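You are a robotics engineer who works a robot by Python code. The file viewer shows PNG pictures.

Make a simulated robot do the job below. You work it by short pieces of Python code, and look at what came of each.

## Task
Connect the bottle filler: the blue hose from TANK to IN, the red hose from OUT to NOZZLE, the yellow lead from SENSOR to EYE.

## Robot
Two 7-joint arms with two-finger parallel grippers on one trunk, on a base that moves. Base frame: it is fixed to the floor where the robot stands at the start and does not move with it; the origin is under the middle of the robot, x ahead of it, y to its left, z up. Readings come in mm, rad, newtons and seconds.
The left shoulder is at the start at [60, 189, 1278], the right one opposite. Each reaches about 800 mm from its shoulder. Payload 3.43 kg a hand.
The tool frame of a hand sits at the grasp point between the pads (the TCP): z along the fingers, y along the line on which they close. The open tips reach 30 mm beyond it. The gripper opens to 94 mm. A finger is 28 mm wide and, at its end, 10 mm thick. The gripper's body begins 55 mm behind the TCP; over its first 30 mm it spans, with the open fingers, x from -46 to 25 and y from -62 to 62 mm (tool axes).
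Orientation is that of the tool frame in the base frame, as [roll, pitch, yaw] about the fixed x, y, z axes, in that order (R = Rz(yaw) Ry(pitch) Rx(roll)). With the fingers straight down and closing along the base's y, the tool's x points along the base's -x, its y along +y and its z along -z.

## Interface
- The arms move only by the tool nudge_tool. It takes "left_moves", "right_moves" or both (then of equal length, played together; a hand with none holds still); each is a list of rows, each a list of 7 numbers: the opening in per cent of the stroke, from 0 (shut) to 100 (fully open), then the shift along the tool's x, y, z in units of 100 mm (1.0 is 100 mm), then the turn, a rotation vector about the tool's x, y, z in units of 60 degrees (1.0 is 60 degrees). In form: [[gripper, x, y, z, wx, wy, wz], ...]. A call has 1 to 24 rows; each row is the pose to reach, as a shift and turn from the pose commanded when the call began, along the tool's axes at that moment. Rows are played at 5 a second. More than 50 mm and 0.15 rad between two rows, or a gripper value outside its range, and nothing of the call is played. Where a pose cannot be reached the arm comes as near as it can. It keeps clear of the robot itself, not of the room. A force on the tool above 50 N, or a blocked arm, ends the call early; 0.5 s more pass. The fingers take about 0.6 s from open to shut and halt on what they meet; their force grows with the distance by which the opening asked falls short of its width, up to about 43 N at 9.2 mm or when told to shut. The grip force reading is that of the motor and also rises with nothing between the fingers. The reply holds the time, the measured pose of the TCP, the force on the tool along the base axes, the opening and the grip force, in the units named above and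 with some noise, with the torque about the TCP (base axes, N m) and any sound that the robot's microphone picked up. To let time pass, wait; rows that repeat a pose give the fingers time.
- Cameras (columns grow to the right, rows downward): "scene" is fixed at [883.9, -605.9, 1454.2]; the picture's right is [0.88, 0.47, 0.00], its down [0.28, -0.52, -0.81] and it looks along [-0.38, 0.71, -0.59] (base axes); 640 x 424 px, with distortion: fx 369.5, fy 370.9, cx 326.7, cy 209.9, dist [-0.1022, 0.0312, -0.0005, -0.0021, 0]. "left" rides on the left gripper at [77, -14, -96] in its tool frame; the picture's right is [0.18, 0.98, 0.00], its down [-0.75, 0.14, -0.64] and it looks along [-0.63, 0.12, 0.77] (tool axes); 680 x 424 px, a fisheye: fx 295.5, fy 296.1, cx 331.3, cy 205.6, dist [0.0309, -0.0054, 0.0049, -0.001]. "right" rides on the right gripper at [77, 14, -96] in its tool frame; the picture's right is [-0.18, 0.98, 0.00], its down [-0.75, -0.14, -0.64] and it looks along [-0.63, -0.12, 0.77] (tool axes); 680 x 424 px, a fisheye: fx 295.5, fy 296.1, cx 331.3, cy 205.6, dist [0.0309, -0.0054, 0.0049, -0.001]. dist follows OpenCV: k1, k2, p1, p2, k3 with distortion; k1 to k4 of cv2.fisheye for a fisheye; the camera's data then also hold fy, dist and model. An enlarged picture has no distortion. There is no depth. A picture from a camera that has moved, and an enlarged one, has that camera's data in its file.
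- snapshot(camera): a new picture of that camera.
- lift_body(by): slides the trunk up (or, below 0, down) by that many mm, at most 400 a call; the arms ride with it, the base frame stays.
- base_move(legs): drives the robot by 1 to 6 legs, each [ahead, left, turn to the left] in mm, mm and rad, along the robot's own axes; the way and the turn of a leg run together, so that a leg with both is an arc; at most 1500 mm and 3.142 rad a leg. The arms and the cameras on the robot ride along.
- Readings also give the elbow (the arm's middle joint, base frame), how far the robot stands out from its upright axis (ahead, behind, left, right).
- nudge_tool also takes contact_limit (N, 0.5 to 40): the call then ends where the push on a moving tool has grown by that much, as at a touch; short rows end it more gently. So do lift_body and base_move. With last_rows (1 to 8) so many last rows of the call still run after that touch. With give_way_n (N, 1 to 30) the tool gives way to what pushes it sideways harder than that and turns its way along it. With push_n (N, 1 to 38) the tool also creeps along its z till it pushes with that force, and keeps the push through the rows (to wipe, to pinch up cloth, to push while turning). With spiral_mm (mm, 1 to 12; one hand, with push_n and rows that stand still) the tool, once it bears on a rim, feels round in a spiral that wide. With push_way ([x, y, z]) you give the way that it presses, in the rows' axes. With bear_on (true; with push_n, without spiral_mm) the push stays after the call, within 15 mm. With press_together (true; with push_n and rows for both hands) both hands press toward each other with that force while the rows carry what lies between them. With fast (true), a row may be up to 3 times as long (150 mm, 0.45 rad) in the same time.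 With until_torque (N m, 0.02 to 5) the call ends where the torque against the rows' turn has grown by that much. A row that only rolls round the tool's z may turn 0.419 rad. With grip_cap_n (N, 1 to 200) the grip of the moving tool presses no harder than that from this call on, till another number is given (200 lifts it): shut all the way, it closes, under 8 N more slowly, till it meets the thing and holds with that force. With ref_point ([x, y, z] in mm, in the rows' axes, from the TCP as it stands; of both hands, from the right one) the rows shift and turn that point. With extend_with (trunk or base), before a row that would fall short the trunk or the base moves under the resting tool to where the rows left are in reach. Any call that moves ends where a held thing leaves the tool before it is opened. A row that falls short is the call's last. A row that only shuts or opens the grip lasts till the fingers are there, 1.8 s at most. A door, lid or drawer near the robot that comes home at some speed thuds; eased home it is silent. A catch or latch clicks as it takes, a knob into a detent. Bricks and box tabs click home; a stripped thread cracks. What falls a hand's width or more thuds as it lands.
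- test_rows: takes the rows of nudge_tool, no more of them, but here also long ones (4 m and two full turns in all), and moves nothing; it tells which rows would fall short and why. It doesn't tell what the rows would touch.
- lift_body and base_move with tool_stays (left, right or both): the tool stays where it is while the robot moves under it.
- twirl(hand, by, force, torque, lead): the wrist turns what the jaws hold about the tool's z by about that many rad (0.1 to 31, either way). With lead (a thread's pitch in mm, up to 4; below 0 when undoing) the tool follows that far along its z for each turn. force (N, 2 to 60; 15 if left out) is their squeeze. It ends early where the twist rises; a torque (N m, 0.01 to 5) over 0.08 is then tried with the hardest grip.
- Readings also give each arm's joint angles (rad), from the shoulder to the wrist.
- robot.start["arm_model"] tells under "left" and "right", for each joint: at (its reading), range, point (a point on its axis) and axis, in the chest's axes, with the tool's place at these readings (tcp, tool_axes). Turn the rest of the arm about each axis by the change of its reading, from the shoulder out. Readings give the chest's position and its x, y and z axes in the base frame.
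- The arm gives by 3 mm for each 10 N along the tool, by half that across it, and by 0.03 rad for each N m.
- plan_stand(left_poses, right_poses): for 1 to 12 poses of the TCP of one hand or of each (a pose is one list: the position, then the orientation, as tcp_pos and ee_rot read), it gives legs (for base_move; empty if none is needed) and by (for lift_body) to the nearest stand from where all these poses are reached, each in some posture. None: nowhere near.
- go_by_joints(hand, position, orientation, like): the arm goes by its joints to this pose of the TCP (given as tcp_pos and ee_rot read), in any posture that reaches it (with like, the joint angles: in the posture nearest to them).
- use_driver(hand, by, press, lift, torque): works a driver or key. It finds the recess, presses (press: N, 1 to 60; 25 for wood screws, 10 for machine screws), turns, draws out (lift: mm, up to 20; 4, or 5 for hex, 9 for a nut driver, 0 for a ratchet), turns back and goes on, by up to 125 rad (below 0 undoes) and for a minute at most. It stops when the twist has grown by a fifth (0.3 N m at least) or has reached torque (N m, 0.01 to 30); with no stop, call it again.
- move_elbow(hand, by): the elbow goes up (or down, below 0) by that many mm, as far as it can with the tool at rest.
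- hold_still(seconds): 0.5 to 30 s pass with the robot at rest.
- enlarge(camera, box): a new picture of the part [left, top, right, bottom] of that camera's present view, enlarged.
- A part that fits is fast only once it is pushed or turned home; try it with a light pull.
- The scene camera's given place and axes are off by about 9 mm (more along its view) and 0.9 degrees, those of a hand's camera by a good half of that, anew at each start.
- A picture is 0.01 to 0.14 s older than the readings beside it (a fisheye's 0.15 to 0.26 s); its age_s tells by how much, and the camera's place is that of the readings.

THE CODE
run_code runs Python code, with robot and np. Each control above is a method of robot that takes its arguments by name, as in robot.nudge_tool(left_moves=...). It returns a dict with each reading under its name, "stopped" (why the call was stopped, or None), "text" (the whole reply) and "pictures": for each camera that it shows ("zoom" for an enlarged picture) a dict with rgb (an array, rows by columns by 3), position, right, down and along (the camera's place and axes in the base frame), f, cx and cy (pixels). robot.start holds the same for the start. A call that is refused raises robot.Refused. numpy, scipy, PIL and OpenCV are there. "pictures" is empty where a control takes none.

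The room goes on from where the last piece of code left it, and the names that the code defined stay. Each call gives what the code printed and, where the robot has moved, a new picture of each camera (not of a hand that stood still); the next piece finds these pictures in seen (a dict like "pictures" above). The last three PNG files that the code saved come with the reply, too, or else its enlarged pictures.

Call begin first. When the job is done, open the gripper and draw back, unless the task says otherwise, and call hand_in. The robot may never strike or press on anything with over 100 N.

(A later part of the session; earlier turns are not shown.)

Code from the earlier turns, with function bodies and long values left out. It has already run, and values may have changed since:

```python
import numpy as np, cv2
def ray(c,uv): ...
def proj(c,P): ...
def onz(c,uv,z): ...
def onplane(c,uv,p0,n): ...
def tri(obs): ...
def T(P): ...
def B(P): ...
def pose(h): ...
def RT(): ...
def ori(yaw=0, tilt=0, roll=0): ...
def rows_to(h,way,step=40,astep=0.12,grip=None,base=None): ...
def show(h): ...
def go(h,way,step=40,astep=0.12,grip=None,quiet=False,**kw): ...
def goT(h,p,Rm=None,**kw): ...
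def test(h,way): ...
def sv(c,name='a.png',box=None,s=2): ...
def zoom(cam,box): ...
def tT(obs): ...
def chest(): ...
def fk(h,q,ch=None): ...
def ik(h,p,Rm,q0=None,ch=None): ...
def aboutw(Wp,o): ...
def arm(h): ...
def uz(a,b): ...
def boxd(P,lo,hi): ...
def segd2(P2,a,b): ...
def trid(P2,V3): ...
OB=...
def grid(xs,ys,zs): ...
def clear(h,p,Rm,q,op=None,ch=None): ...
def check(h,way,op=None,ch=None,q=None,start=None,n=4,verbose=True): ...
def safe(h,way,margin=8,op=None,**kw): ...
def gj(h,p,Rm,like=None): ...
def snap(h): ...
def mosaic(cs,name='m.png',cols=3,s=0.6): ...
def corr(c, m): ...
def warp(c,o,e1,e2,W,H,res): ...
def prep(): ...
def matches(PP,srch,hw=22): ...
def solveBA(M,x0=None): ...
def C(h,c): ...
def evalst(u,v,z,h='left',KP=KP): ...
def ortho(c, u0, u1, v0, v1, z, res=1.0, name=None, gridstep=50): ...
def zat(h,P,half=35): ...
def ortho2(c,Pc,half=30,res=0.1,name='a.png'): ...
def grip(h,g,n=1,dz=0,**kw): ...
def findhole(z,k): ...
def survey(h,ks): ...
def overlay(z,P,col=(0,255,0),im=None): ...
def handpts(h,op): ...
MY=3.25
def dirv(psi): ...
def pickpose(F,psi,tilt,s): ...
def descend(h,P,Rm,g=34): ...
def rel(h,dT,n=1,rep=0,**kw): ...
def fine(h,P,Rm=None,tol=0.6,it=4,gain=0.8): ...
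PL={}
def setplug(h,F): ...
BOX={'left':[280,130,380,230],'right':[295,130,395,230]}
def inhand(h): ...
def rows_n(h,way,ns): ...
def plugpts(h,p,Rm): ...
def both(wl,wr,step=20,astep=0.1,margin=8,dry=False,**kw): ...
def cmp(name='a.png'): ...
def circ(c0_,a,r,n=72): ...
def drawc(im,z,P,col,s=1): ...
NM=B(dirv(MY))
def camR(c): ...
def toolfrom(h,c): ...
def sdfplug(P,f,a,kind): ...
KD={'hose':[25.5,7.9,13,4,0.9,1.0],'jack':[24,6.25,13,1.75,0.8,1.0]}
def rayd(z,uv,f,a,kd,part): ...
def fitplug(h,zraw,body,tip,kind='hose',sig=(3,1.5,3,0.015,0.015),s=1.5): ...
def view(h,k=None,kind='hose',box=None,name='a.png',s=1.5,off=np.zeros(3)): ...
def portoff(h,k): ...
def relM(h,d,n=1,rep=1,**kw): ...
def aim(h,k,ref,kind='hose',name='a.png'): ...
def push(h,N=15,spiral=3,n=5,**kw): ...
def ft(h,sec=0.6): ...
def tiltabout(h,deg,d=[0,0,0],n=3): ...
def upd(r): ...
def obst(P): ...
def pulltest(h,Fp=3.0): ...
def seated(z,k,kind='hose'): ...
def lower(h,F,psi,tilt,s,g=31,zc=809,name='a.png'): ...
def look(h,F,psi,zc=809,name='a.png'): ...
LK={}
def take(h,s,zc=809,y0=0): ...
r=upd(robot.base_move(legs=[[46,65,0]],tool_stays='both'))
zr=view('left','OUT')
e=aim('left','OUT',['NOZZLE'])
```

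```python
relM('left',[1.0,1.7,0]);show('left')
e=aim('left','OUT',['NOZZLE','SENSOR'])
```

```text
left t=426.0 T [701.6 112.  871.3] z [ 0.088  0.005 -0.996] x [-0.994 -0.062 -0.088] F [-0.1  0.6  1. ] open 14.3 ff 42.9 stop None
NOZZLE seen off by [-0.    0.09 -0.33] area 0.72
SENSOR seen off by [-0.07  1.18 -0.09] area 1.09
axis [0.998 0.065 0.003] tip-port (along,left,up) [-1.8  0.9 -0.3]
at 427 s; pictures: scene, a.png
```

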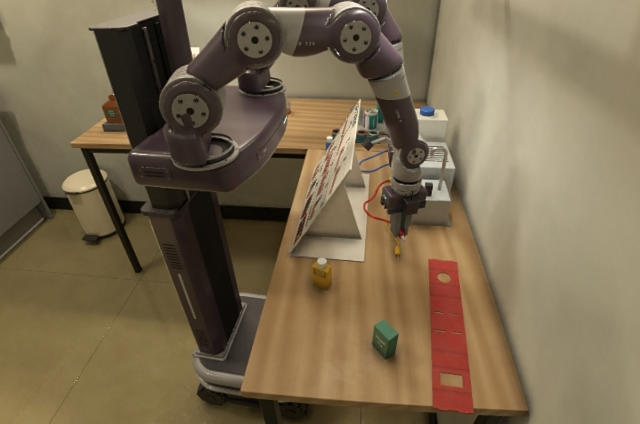

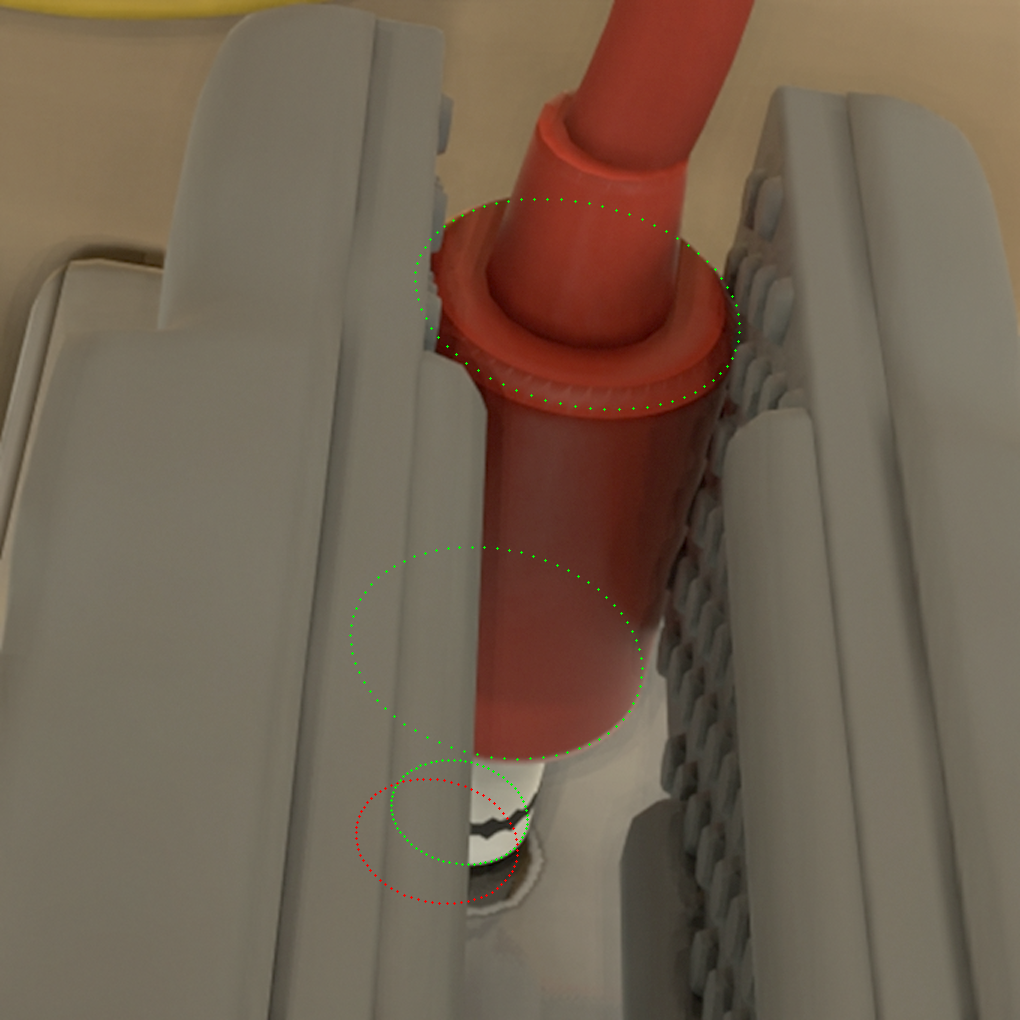

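```python
def insert(h,tilt0,N1=12,N2=20,sp=3,mind=8):
    p0=pose(h)[0]
    r=push(h,N1,spiral=sp);d=(pose(h)[0]-p0)@NM
    if d<mind: print('not in',d);return False
    t=np.degrees(np.arcsin(pose(h)[1][:,2]@NM))
    if abs(tilt0+0.4-t)>0.7: tiltabout(h,tilt0+0.4-t);ft(h)
    r=push(h,N2,spiral=0,n=8);ft(h);print('total',(pose(h)[0]-p0)@NM);return True
insert('left',5)
e=aim('left','OUT',['NOZZLE','SENSOR'])
```

```text
left joints allow a turn about the tool's z of: [2.967, -2.967]
the left tool went since the first touch: [8.4, 4.0, 2.7]
stops so far: 5
stopped in row 5 (left hand): it sank and bears again, or is held from two sides; the commanded pose is now the measured one
left t=431.2 T [714.6 114.  875.5] z [ 0.04  -0.005 -0.999] x [-0.997 -0.058 -0.04 ] F [-0.9 -0.3 -0.6] open 14.3 ff 42.3 stop stopped in row 5 (left hand): it sank and bears again, or is held from two sides; the commanded pose is now the measured one
moved [13.1  1.3  4.2] torque [-0.047  0.017  0.02 ]
None []
  F [-2.   1.2  0. ] M [0.06 0.04 0.03] P [712.4 114.2 873.1] tilt 5.0 []
  >> 434.5 heard: snap
left joints allow a turn about the tool's z of: [2.967, -2.967]
heard: snap
stops so far: 5
left t=434.5 T [717.9 113.5 873.5] z [ 0.071  0.004 -0.997] x [-0.996 -0.06  -0.071] F [-19.4   0.8   5.5] open 14.3 ff 42.7 stop None
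moved [ 5.4 -1.   0.4] torque [0.066 0.21  0.05 ]
  F [-19.1   3.    4.6] M [0.05 0.24 0.04] P [717.9 113.5 873.5] tilt 4.1 []
total 16.400791290531934
NOZZLE seen off by [ 0.03 -0.55 -0.46] area 0.66
SENSOR seen off by [-0.04  0.64 -0.02] area 1.00
axis [ 0.998  0.065 -0.014] tip-port (along,left,up) [13.   0.9  1. ]
at 436 s; pictures: scene, left, a.png
```

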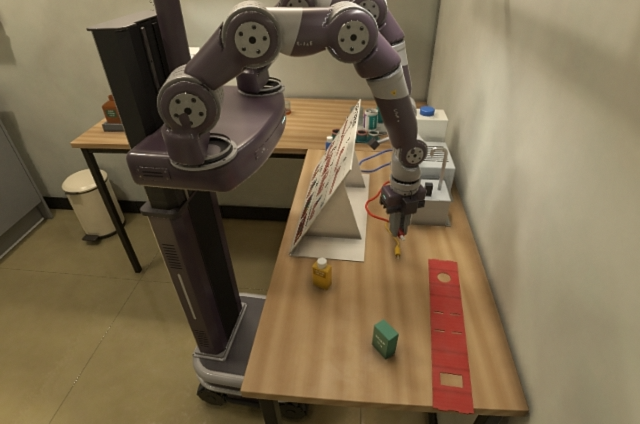

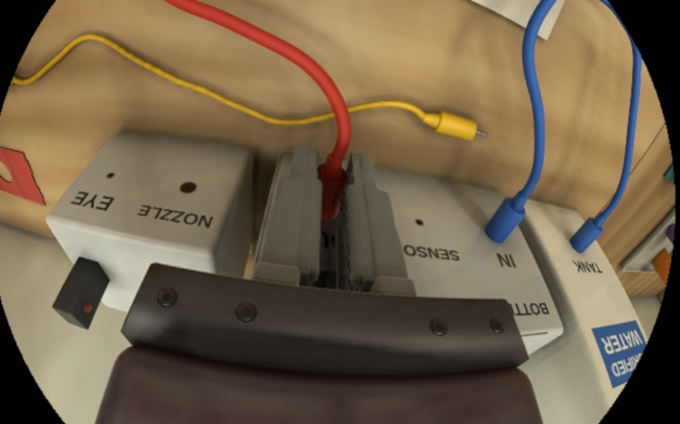

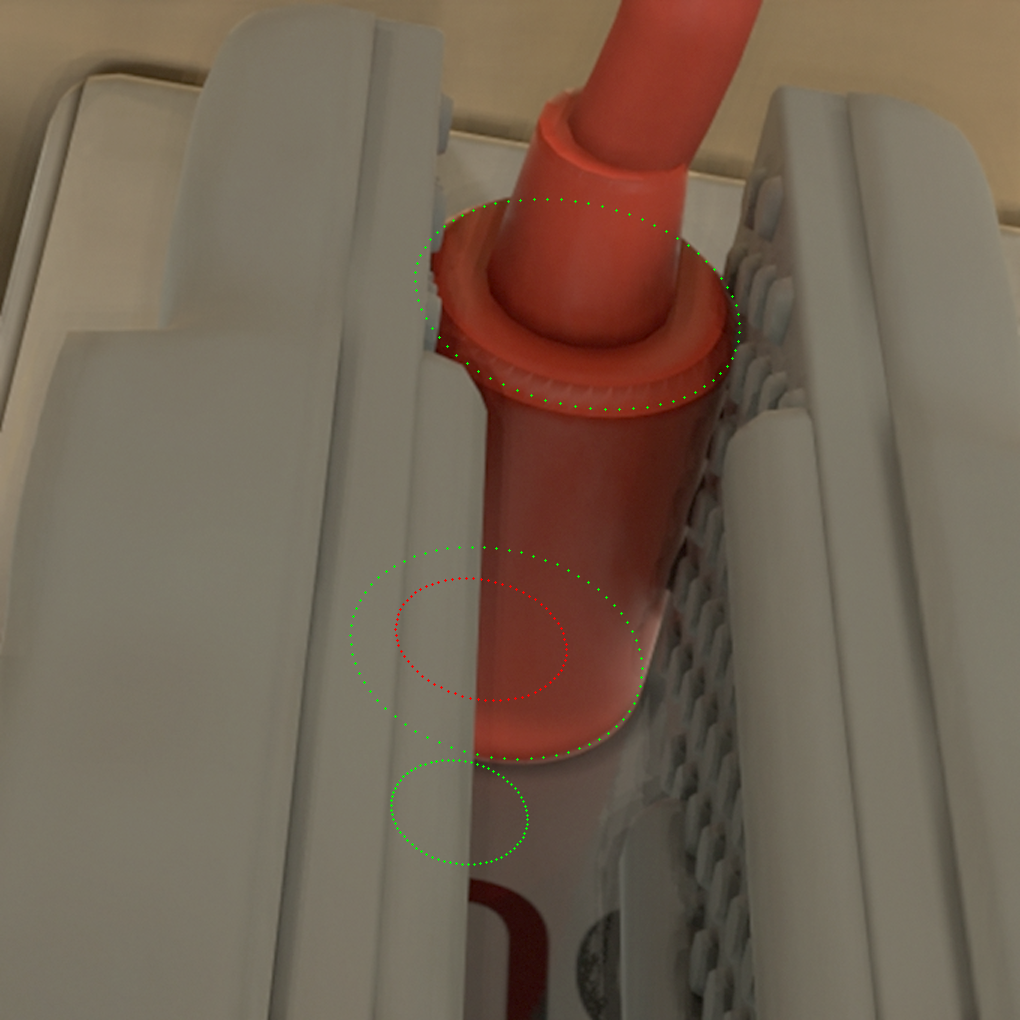

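```python
def release(h,g=32):
    relM(h,[0.6,0,0]);ft(h)
    grip(h,g,n=2)
    relM(h,[-10,0,10],n=3);show(h)
assert pulltest('left')
release('left')
w=[(B([697,114,897]),ori(MY,2)),(B([688,135,902]),ori(45)),(B([675,180,908]),ori(80)),(B([658,250,920]),ori(88)),(B([650,330,940]),ori(88)),(B([635,390,985]),ori(85))]
print(test('left',w));safe('left',w,step=25,astep=0.12)
```

```text
F [-20.5   2.7   5.2] M [0.07 0.22 0.05] P [717.9 113.5 873.5] tilt 4.0 []
  F [-16.3   3.2   1.6] M [0.08 0.23 0.01] P [717.9 113.5 873.5] tilt 4.1 []
  F [-13.    1.4   0.3] M [ 0.04  0.24 -0.02] P [717.8 113.5 873.4] tilt 4.2 []
  F [-11.2   2.2   1.7] M [0.02 0.14 0.03] P [717.7 113.6 873.3] tilt 4.4 []
  F [-5.8 -1.2 -1.9] M [ 0.    0.16 -0.02] P [717.7 113.7 873.2] tilt 4.6 []
  F [-2.2 -0.7 -3.5] M [-0.07  0.16 -0.06] P [717.5 113.6 873.1] tilt 4.8 []
  F [-3.3 -1.1 -3. ] M [-0.04  0.15 -0.04] P [717.5 113.6 873.1] tilt 4.8 []
  F [-1.2 -0.8 -1.1] M [ 0.02  0.04 -0.04] P [717.5 113.6 873. ] tilt 5.2 []
  F [ 2.8 -0.2 -1.1] M [ 0.01 -0.05 -0.02] P [718.7 114.4 873. ] tilt 5.3 []
  F [ 2.9 -0.9 -0.9] M [-0.02 -0.05 -0.06] P [718.7 114.4 873. ] tilt 5.3 []
  F [ 3.8 -0.   2.3] M [ 0.06 -0.12 -0.01] P [718.4 114.4 872.7] tilt 5.8 []
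held 3.8078850200975447 moved 1.3
  F [ 3.5 -0.2  1.1] M [-0.05 -0.13 -0.03] P [718.4 114.4 872.7] tilt 5.8 []
left t=449.8 T [718.3 114.6 872.7] z [ 0.1    0.001 -0.995] x [-0.993 -0.059 -0.1  ] F [-0.8 -0.  -1. ] open 30.2 ff 0.0 stop None
left t=450.8 T [705.6 113.9 883. ] z [ 0.092 -0.003 -0.996] x [-0.994 -0.06  -0.092] F [-0.2  0.4 -0.2] open 30.2 ff 0.0 stop None
every row is in reach
 check left ikerr 0.0 [('body/tank', 12), ('fing2/fill', 18), ('fing/fill', 21), ('fing2/noz', 32)] q [0.74 0.7  0.37 1.51 0.   0.57 0.76]
Traceback (most recent call last):
  File "code97", line 9, in <module>
    print(test('left',w));safe('left',w,step=25,astep=0.12)
                          ~~~~^^^^^^^^^^^^^^^^^^^^^^^^^^^^^
  File "code28", line 51, in safe
    r=go(h,way,**kw)
  File "code5", line 38, in go
    assert len(rows)<=24,len(rows)
           ^^^^^^^^^^^^^
AssertionError: 25
at 451 s; pictures: scene, left
```

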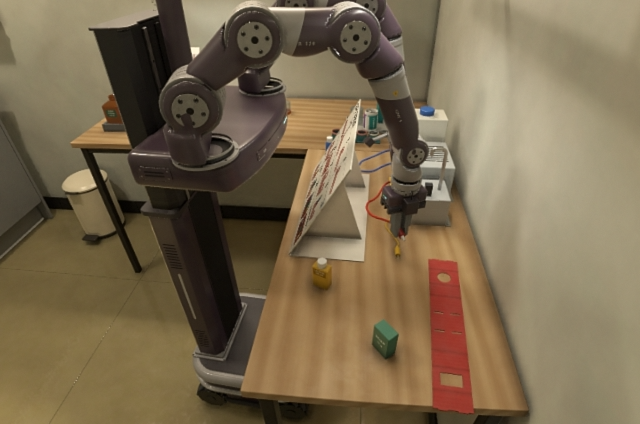

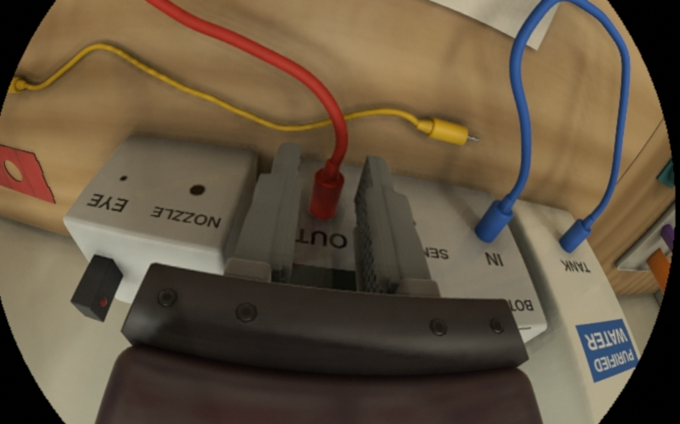

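```python
safe('left',w[:3],step=20,astep=0.1);safe('left',w[3:],step=25)
w=[(B([705,-70,886]),ori(-60)),(B([700,-10,880]),ori(-40)),(B([698,25,876]),ori(-15,3)),(B([698,41,873]),ori(MY,5))]
print(test('right',w));safe('right',w[:2],op=15,step=10,astep=0.06);safe('right',w[2:],op=15,step=8,astep=0.06);arm('right')
upd(robot.hold_still(seconds=0.5))
BOX['right']=[297,137,397,237]
zr=view('right','NOZZLE')
```

```text
check left ikerr 0.0 [('fing2/fill', 18), ('fing/fill', 21), ('fing2/noz', 32), ('fing/noz', 33)] q [0.23 0.73 0.53 1.62 0.   0.26 1.18]
left t=454.5 T [675.7 179.6 907.1] z [ 0.005  0.002 -1.   ] x [-0.175 -0.985 -0.003] F [-0.3  0.3 -0.1] open 30.2 ff 0.1 stop None
 check left ikerr 0.0 [('body/tank', 12), ('fing2/fill', 31), ('body/sign', 34), ('fing/fill', 36)] q [0.74 0.69 0.38 1.5  0.   0.57 0.76]
left t=457.8 T [636. 388. 985.] z [-0.001 -0.005 -1.   ] x [-0.083 -0.997  0.005] F [-0.7 -0.7  1.1] open 30.2 ff 0.1 stop None
every row is in reach
 check right ikerr 0.0 [('body/eye', 14), ('body/neck', 17), ('fing2/noz', 18), ('box/eye', 21)] q [-0.6   1.05  0.4   1.12 -0.    0.57  1.28]
right t=461.3 T [698.7 -10.  880.9] z [ 0.003 -0.001 -1.   ] x [-0.766  0.643 -0.003] F [ 0.2 -0.3 -0.6] open 14.2 ff 42.5 stop None
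 check right ikerr 0.0 [('body/fill', 20), ('fing2/noz', 21), ('box/eye', 22), ('fing/noz', 24)] q [-0.71  1.12  0.36  1.04 -0.1   0.55  0.72]
right t=464.5 T [697.   40.6 873. ] z [ 0.081  0.007 -0.997] x [-0.995 -0.054 -0.081] F [ 0.6 -0.7 -0.5] open 14.2 ff 43.2 stop None
right q [-0.707  1.11   0.374  1.049 -0.091  0.541  0.71 ]
[[304.0, -272.0, 1230.0], [414.0, -182.0, 1301.0], [539.0, -79.0, 1280.0], [599.0, -30.0, 1228.0], [680.0, 37.0, 1077.0]]
axis [ 0.999  0.053 -0.003] tip-port (along,left,up) [-10.4  -0.7   0.4]
at 465 s; pictures: scene, right, left, a.png
```

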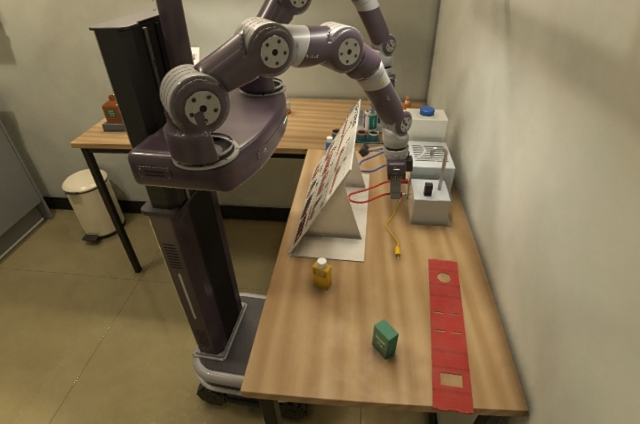

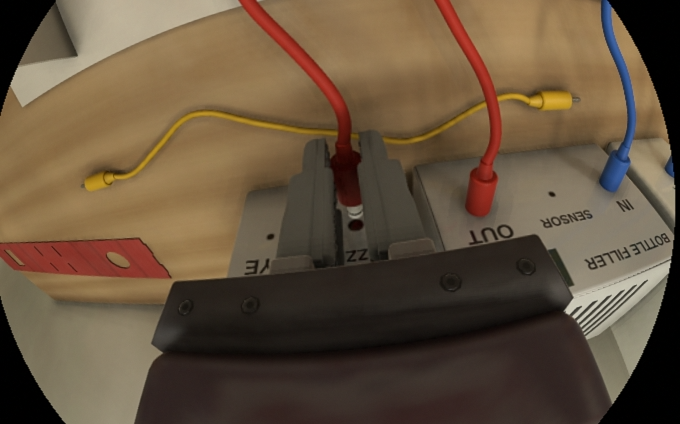

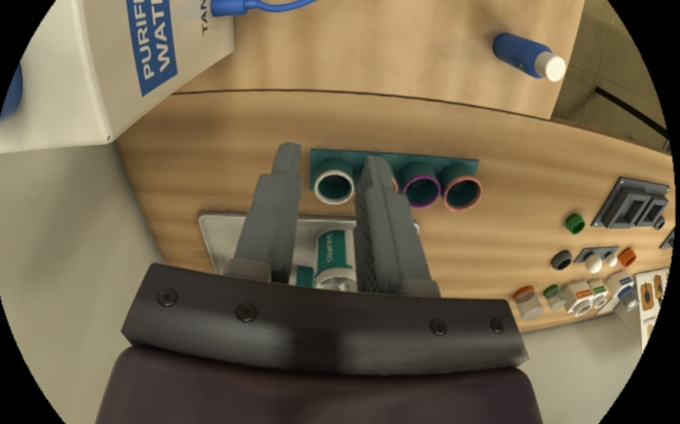

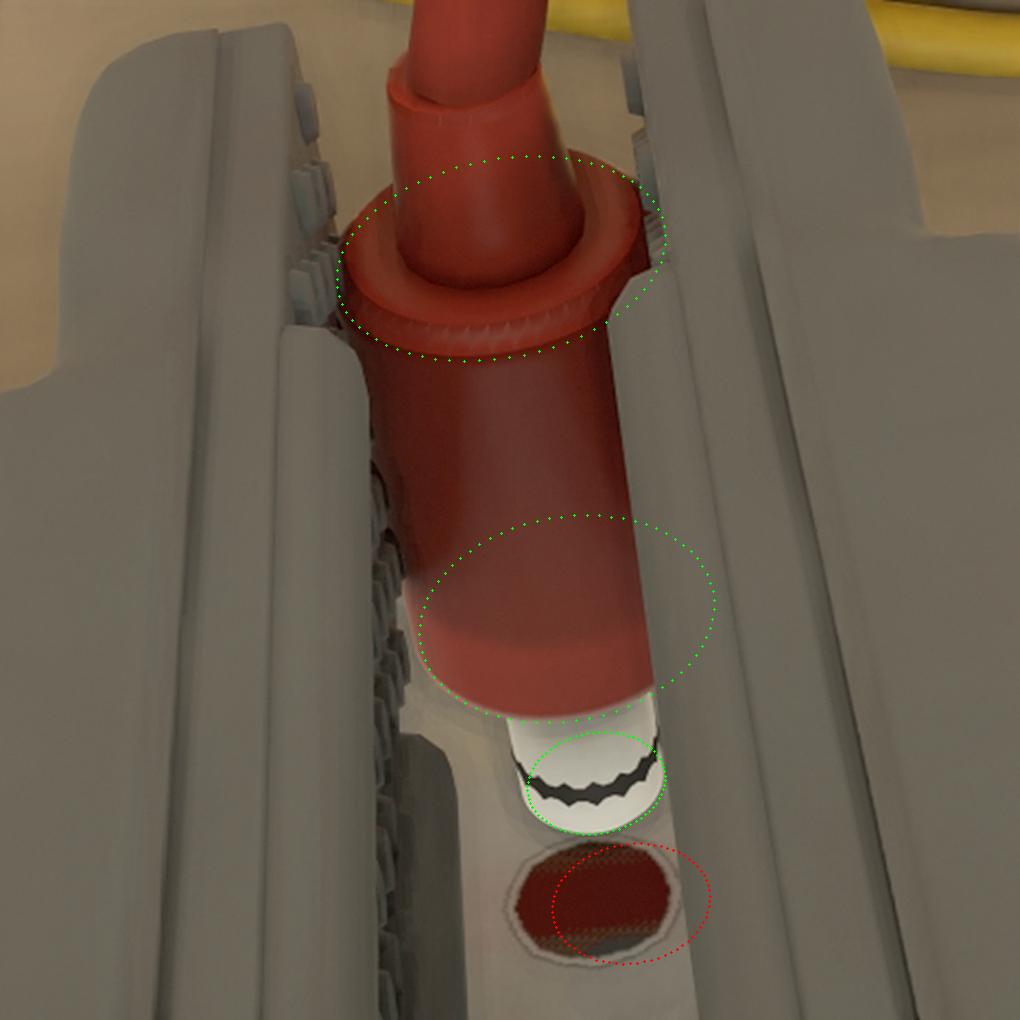

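```python
PL['right']=(PL['right'][0]+[0.2,-0.25,0.1],PL['right'][1])
relM('right',[7,-1.4,-0.6],n=4);show('right')
e=aim('right','NOZZLE',['EYE'])
```

```text
right t=466.1 T [704.9  39.2 872.5] z [ 0.082  0.007 -0.997] x [-0.995 -0.052 -0.082] F [ 0.2 -0.3 -0.8] open 14.2 ff 43.3 stop None
EYE seen off by [ 0.09 -1.5  -0.44] area 0.98
axis [ 0.999  0.051 -0.002] tip-port (along,left,up) [-2.3  0.2 -0.1]
at 467 s; pictures: scene, right, a.png
```

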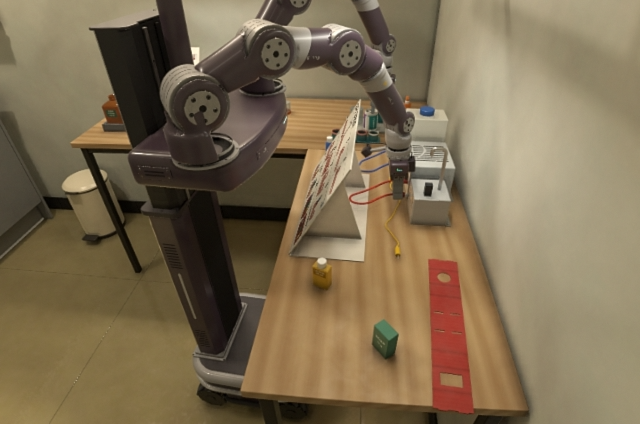

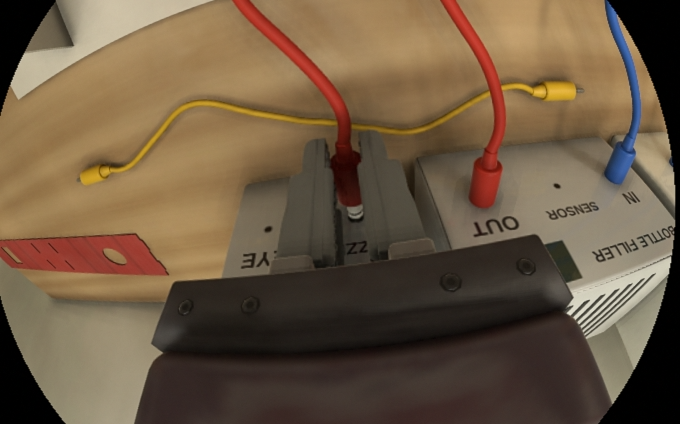

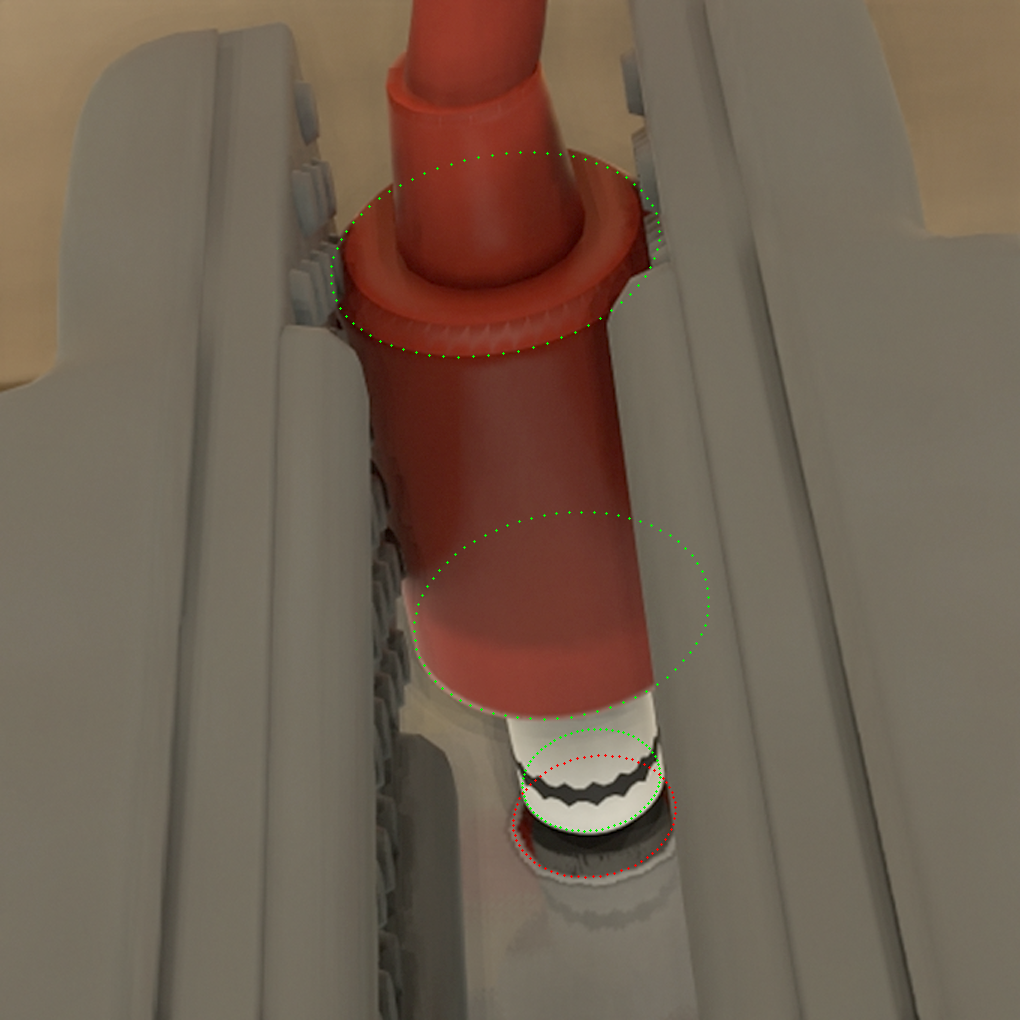

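```python
insert('right',5)
e=aim('right','NOZZLE',['EYE'])
```

```text
right joints allow a turn about the tool's z of: [2.269, -3.665]
the right tool went since the first touch: [5.1, 1.8, 0.7]
stops so far: 5
stopped in row 5 (right hand): it sank and bears again, or is held from two sides; the commanded pose is now the measured one
right t=470.0 T [715.8  39.9 872.9] z [ 0.065  0.008 -0.998] x [-0.996 -0.065 -0.065] F [-4.5 -0.1  0.1] open 14.2 ff 42.8 stop stopped in row 5 (right hand): it sank and bears again, or is held from two sides; the commanded pose is now the measured one
moved [11.   0.1  0.4] torque [-0.005  0.044  0.03 ]
None []
  F [ 0.1 -2.3  0.4] M [-0.07 -0.01 -0.07] P [716.5  38.8 872.9] tilt 5.4 []
  >> 473.2 heard: snap
right joints allow a turn about the tool's z of: [2.269, -3.665]
heard: snap
stops so far: 5
right t=473.2 T [720.5  39.7 872.7] z [ 0.078  0.005 -0.997] x [-0.995 -0.065 -0.078] F [-19.5  -1.3   4. ] open 14.2 ff 43.1 stop None
moved [ 4.1  0.6 -0.2] torque [-0.046  0.283 -0.03 ]
  F [-20.3  -0.7   3.1] M [ 0.01  0.31 -0.06] P [720.5  39.7 872.7] tilt 4.5 []
total 15.703866035202688
EYE seen off by [ 0.19 -3.36 -1.85] area 0.91
axis [ 0.998  0.064 -0.009] tip-port (along,left,up) [11.6  0.9  2.5]
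at 474 s; pictures: scene, right, a.png
```

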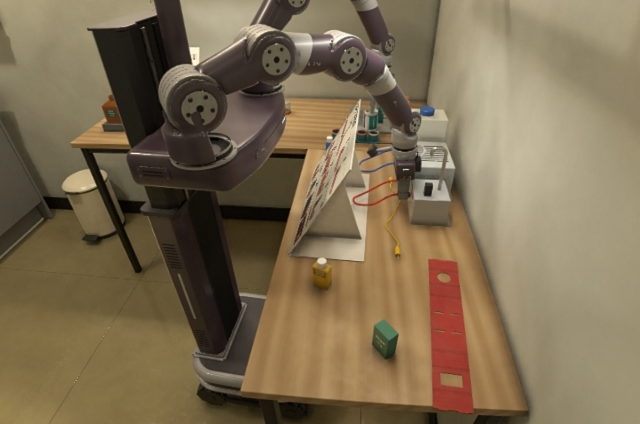

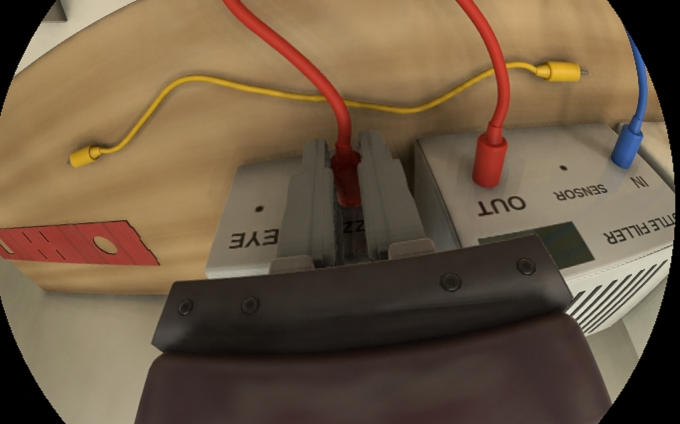

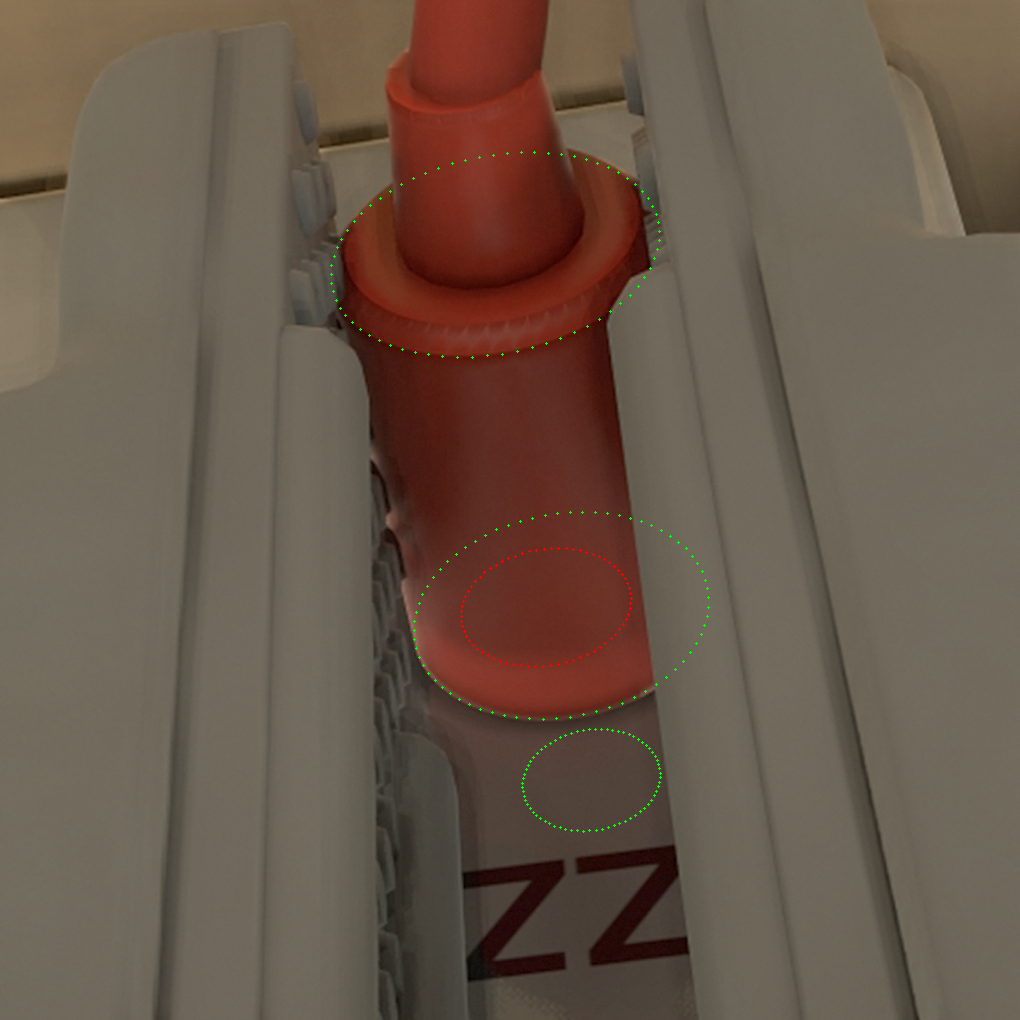

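```python
assert pulltest('right')
release('right')
OB['eye']=([776,-24,885],[795,2,922])
w=[(B([700,38,898]),ori(0,2)),(B([698,-30,900]),ori(-40)),(B([706,-120,895]),ori(-85,2)),(B([708,-148,880]),ori(-88,4))]
print(test('right',w));safe('right',w,step=25,astep=0.11)
upd(robot.hold_still(seconds=0.5))
z=zat('right',B([708,-159,807]),45);_=ortho2(z,[708,-159,807.3])
```

```text
F [-19.4   0.3   2.9] M [ 0.01  0.33 -0.06] P [720.5  39.7 872.7] tilt 4.4 []
  F [-16.6   0.3   3.5] M [-0.07  0.27 -0.08] P [720.5  39.7 872.6] tilt 4.5 []
  F [-11.8  -0.1   2.4] M [-0.03  0.19 -0.08] P [720.4  39.6 872.5] tilt 4.9 []
  F [-6.9 -2.4 -0.9] M [-0.03  0.13 -0.11] P [720.4  39.7 872.5] tilt 4.9 []
  F [-3.1  0.1 -2.1] M [ 0.    0.18 -0.05] P [720.3  39.5 872.4] tilt 5.1 []
  F [-0.1 -2.7 -0.8] M [-0.08  0.06 -0.1 ] P [720.2  39.6 872.3] tilt 5.2 []
  F [-0.3 -3.5 -2.8] M [-0.03  0.08 -0.07] P [720.2  39.7 872.3] tilt 5.1 []
  F [ 2.9  0.6 -3.1] M [-0.03  0.08 -0.02] P [720.1  39.5 872.3] tilt 5.2 []
  F [2.6 1.  0.1] M [ 0.03 -0.06  0.  ] P [720.1  39.5 872.2] tilt 5.6 []
  F [ 3.2 -2.5 -0.3] M [-0.04 -0.06 -0.05] P [720.   39.5 872.2] tilt 5.6 []
held 3.188541863196436 moved 0.7
  F [ 3.3 -2.3 -0.3] M [-0.01 -0.04 -0.08] P [720.   39.5 872.2] tilt 5.6 []
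right t=487.8 T [717.7  39.1 872.3] z [ 0.096  0.007 -0.995] x [-0.993 -0.063 -0.096] F [-0.7  1.  -0.1] open 30.3 ff 0.0 stop None
right t=488.9 T [708.7  38.4 883.3] z [ 0.097  0.007 -0.995] x [-0.993 -0.063 -0.097] F [-0.5 -0.  -1.3] open 30.3 ff 0.0 stop None
every row is in reach
 check right ikerr 0.0 [('fing/noz', 19), ('fing2/noz', 20), ('body/neck', 21), ('box/neck', 23)] q [-0.35  0.89  0.53  1.31 -0.16  0.44  2.01]
right t=493.1 T [ 708.  -147.   876.9] z [ 0.002 -0.069 -0.998] x [-0.037  0.997 -0.069] F [-0.1 -0.6 -0.2] open 30.3 ff 0.1 stop None
at 494 s; pictures: scene, right, a.png
```

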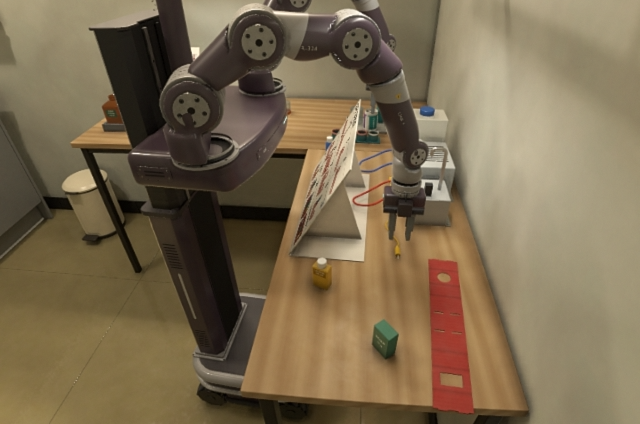

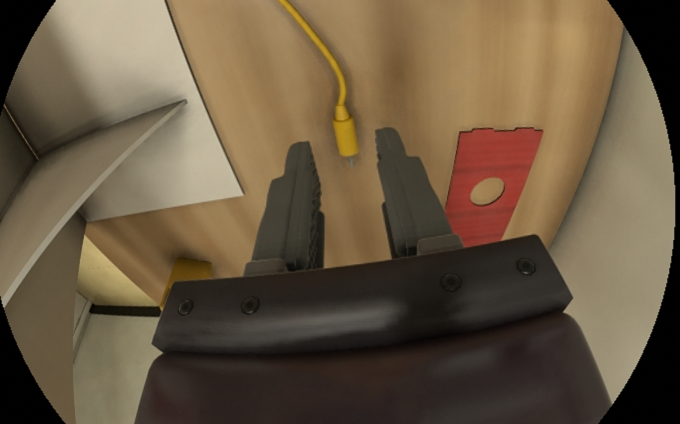

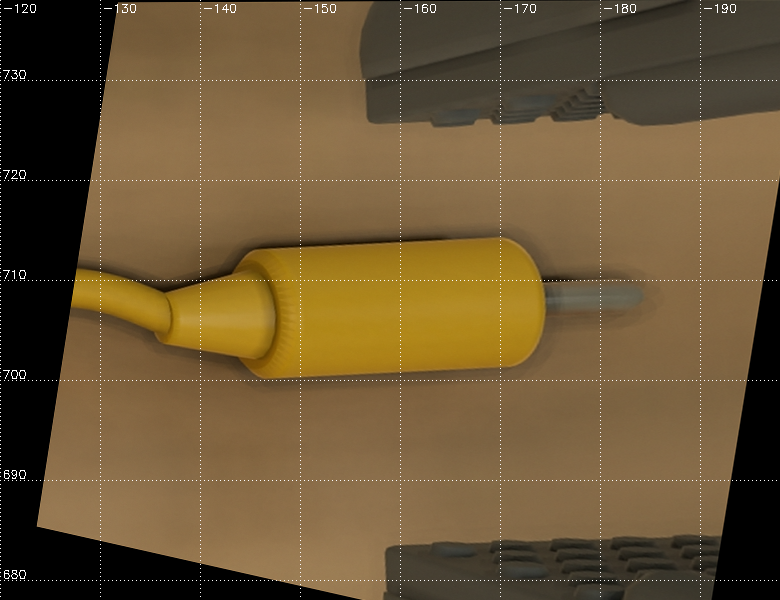

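```python
KD['jack']=[24.7,6.5,13,1.75,0.9,1.2]
LK['right']=lower('right',[707.9,-171],-87.3,4,20.5,g=28,zc=807.5)
```

```text
check right ikerr 0.0 [('cam/noz', 45), ('cam/eye', 51), ('body/support', 57), ('cam/neck', 61)] q [-0.34  1.    0.54  1.23 -0.17  0.4   2.01]
right t=494.7 T [ 706.1 -151.7  844.6] z [ 0.008 -0.071 -0.997] x [-0.043  0.997 -0.071] F [ 0.1 -0.4 -0.4] open 26.3 ff 0.1 stop None
    [ 707.  -152.   840.9]
    [ 708.3 -150.6  837.7]
    [ 707.1 -149.9  841.5]
right t=496.6 T [ 707.1 -149.9  841.5] z [-0.    -0.068 -0.998] x [-0.051  0.996 -0.068] F [-1.  -0.4  0.9] open 26.3 ff 0.0 stop None
right t=500.1 T [ 708.1 -151.1  830. ] z [ 0.001 -0.068 -0.998] x [-0.052  0.996 -0.068] F [-0.5 -0.5 -0.6] open 26.3 ff 0.1 stop None
stopped in row 12 (right hand): the force on the tool changed by as much as was asked; the commanded pose now lies on the row's line, as far along as the tool got
at 500 s; pictures: scene, right, a.png
```

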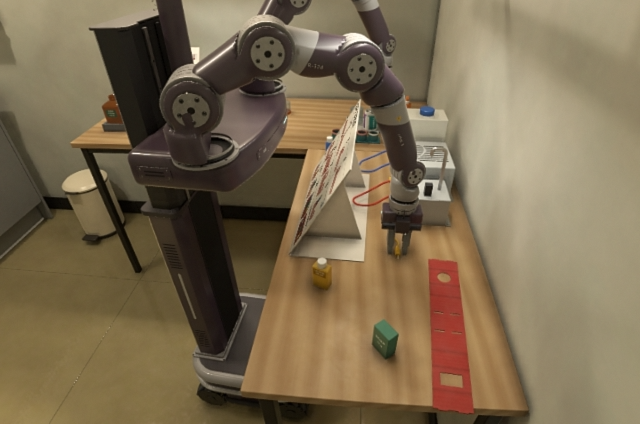

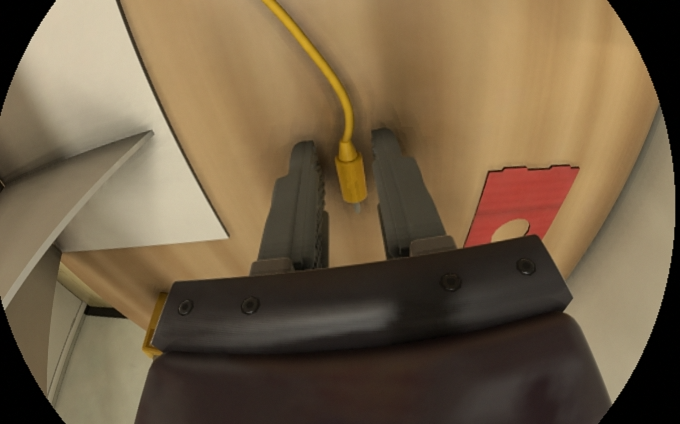

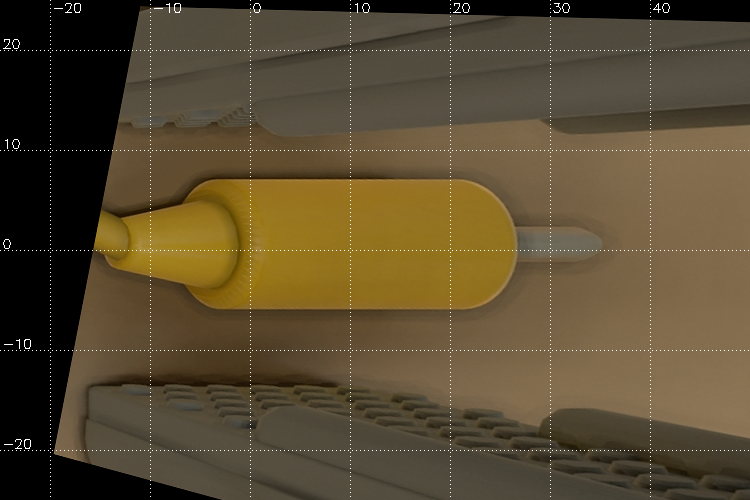

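```python
take('right',21,zc=807.5,y0=-0.4)
w=[(B([708,-160,845]),ori(-87.3,4)),(B([718,-260,845]),ori(-86,4)),(B([742,-370,845]),ori(-84,4))]
print(test('right',w));safe('right',w,step=12,op=12)
zs=zoom('scene',[350,170,450,290])
```

```text
right t=501.0 T [ 707.7 -151.2  830.3] z [-0.    -0.068 -0.998] x [-0.052  0.996 -0.068] F [ 0.2  0.2 -0.3] open 11.2 ff 42.5 stop None
(array([-19.275,  -0.4  ,  25.373]), array([-0.998,  0.   ,  0.07 ]))
every row is in reach
 check right ikerr 0.0 [('fing2/green', 34), ('fing/green', 36), ('body/green', 39), ('box/green', 42)] q [ 0.17  1.06  0.46  1.18 -0.16  0.42  1.42]
right t=506.0 T [ 741.1 -370.4  845.2] z [ 0.004 -0.067 -0.998] x [-0.101  0.993 -0.067] F [ 0.6 -0.1  0.3] open 11.2 ff 43.0 stop None
at 506 s; pictures: scene, right, 709_zoom.png, 711_zoom.png, 714_zoom.png
```

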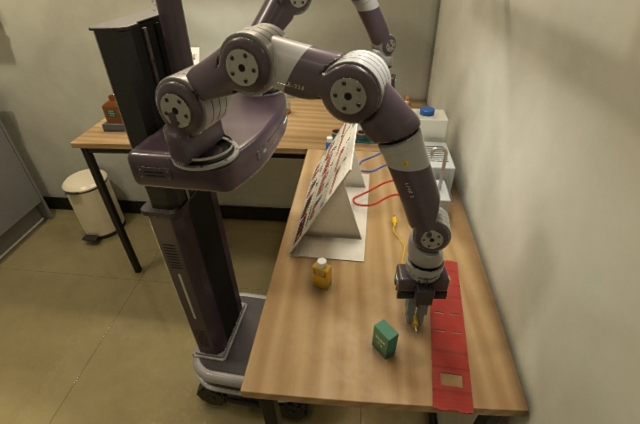

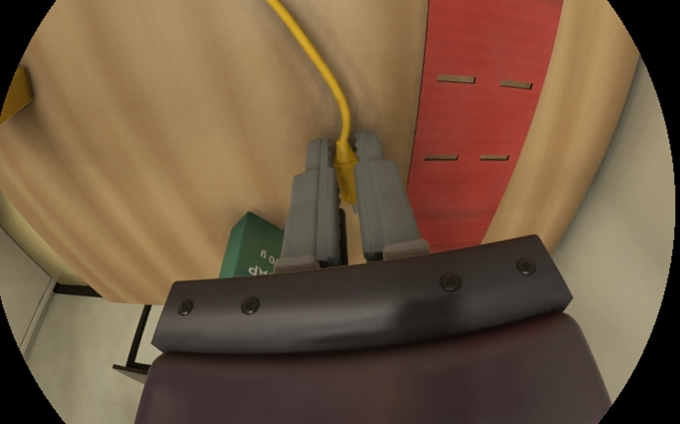

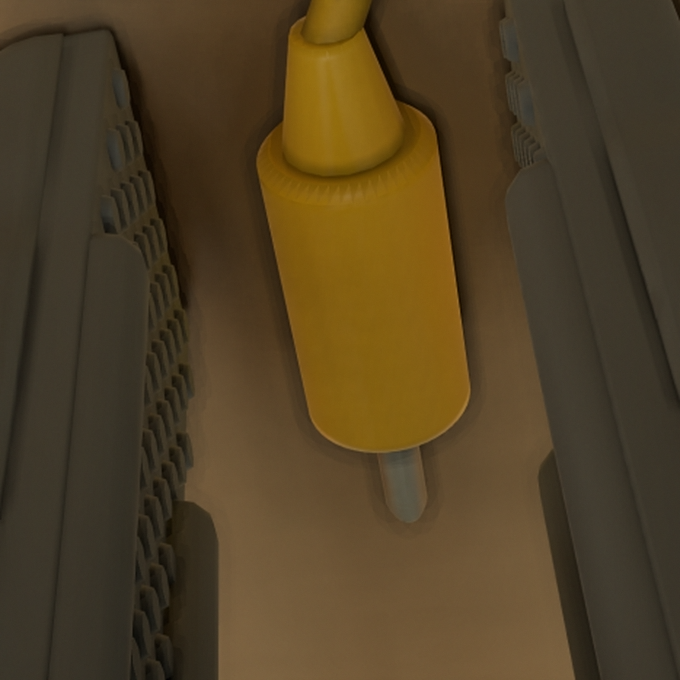

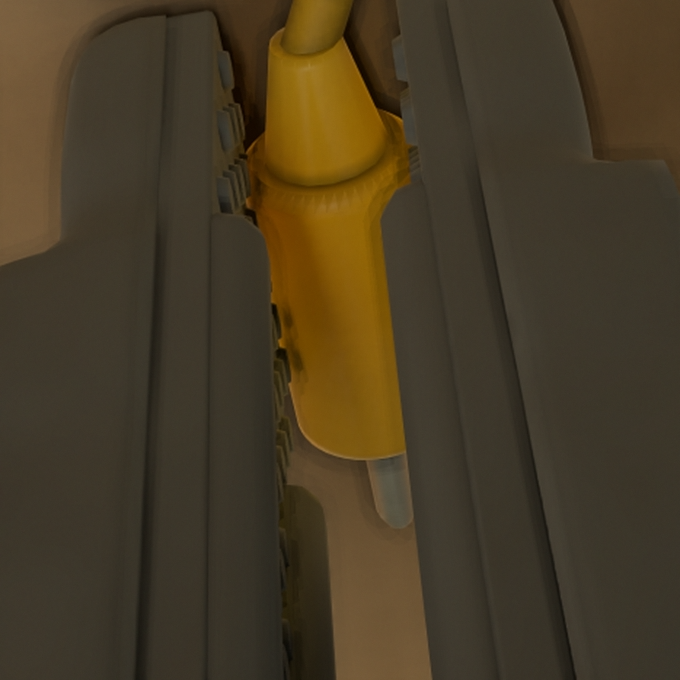

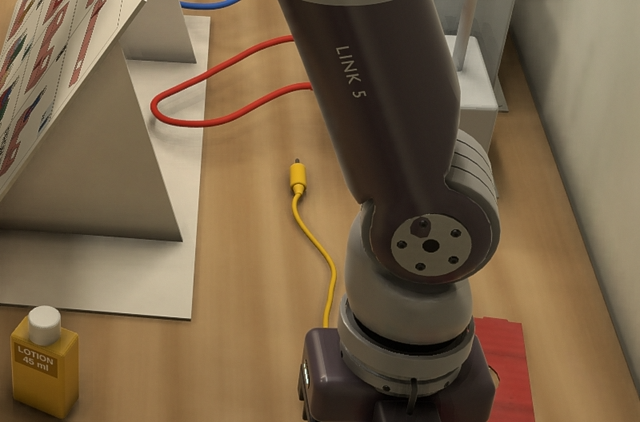

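```python
safe('right',[(B([747,-445,842]),ori(-84,4))],step=10,op=12)
w=[(B([650,330,940]),ori(88)),(B([658,240,918]),ori(88)),(B([680,100,908]),ori(88)),(B([690,-40,905]),ori(88)),(B([702,-108,880]),ori(90,4))]
print(test('left',w));safe('left',w,step=30);arm('left')
upd(robot.hold_still(seconds=0.5))
z=zat('left',B([704,-100,807]),55);_=ortho2(z,[704,-100,807.5])
```

```text
check right ikerr 0.0 [('fing2/green', 20), ('fing/green', 25), ('body/green', 28), ('box/green', 41)] q [ 0.33  1.15  0.4   1.07 -0.13  0.49  1.24]
right t=508.1 T [ 748.1 -442.9  841.8] z [ 0.011 -0.071 -0.997] x [-0.103  0.992 -0.072] F [ 0.1 -0.6 -0.7] open 11.2 ff 42.4 stop None
every row is in reach
 check left ikerr 0.0 [('body/tank', 14), ('body/neck', 25), ('fing2/fill', 27), ('fing2/noz', 28)] q [-0.51  1.01  0.4   1.26 -0.12  0.52  2.2 ]
left t=513.1 T [ 701.1 -108.8  879.5] z [ 0.001  0.072 -0.997] x [-0.004 -0.997 -0.072] F [ 0.4  0.1 -0.1] open 30.2 ff 0.0 stop None
left q [-0.511  0.986  0.421  1.258 -0.124  0.511  2.208]
[[312.0, 102.0, 1231.0], [426.0, 35.0, 1319.0], [566.0, -47.0, 1310.0], [627.0, -82.0, 1249.0], [700.0, -124.0, 1085.0]]
at 514 s; pictures: scene, right, left, a.png
```

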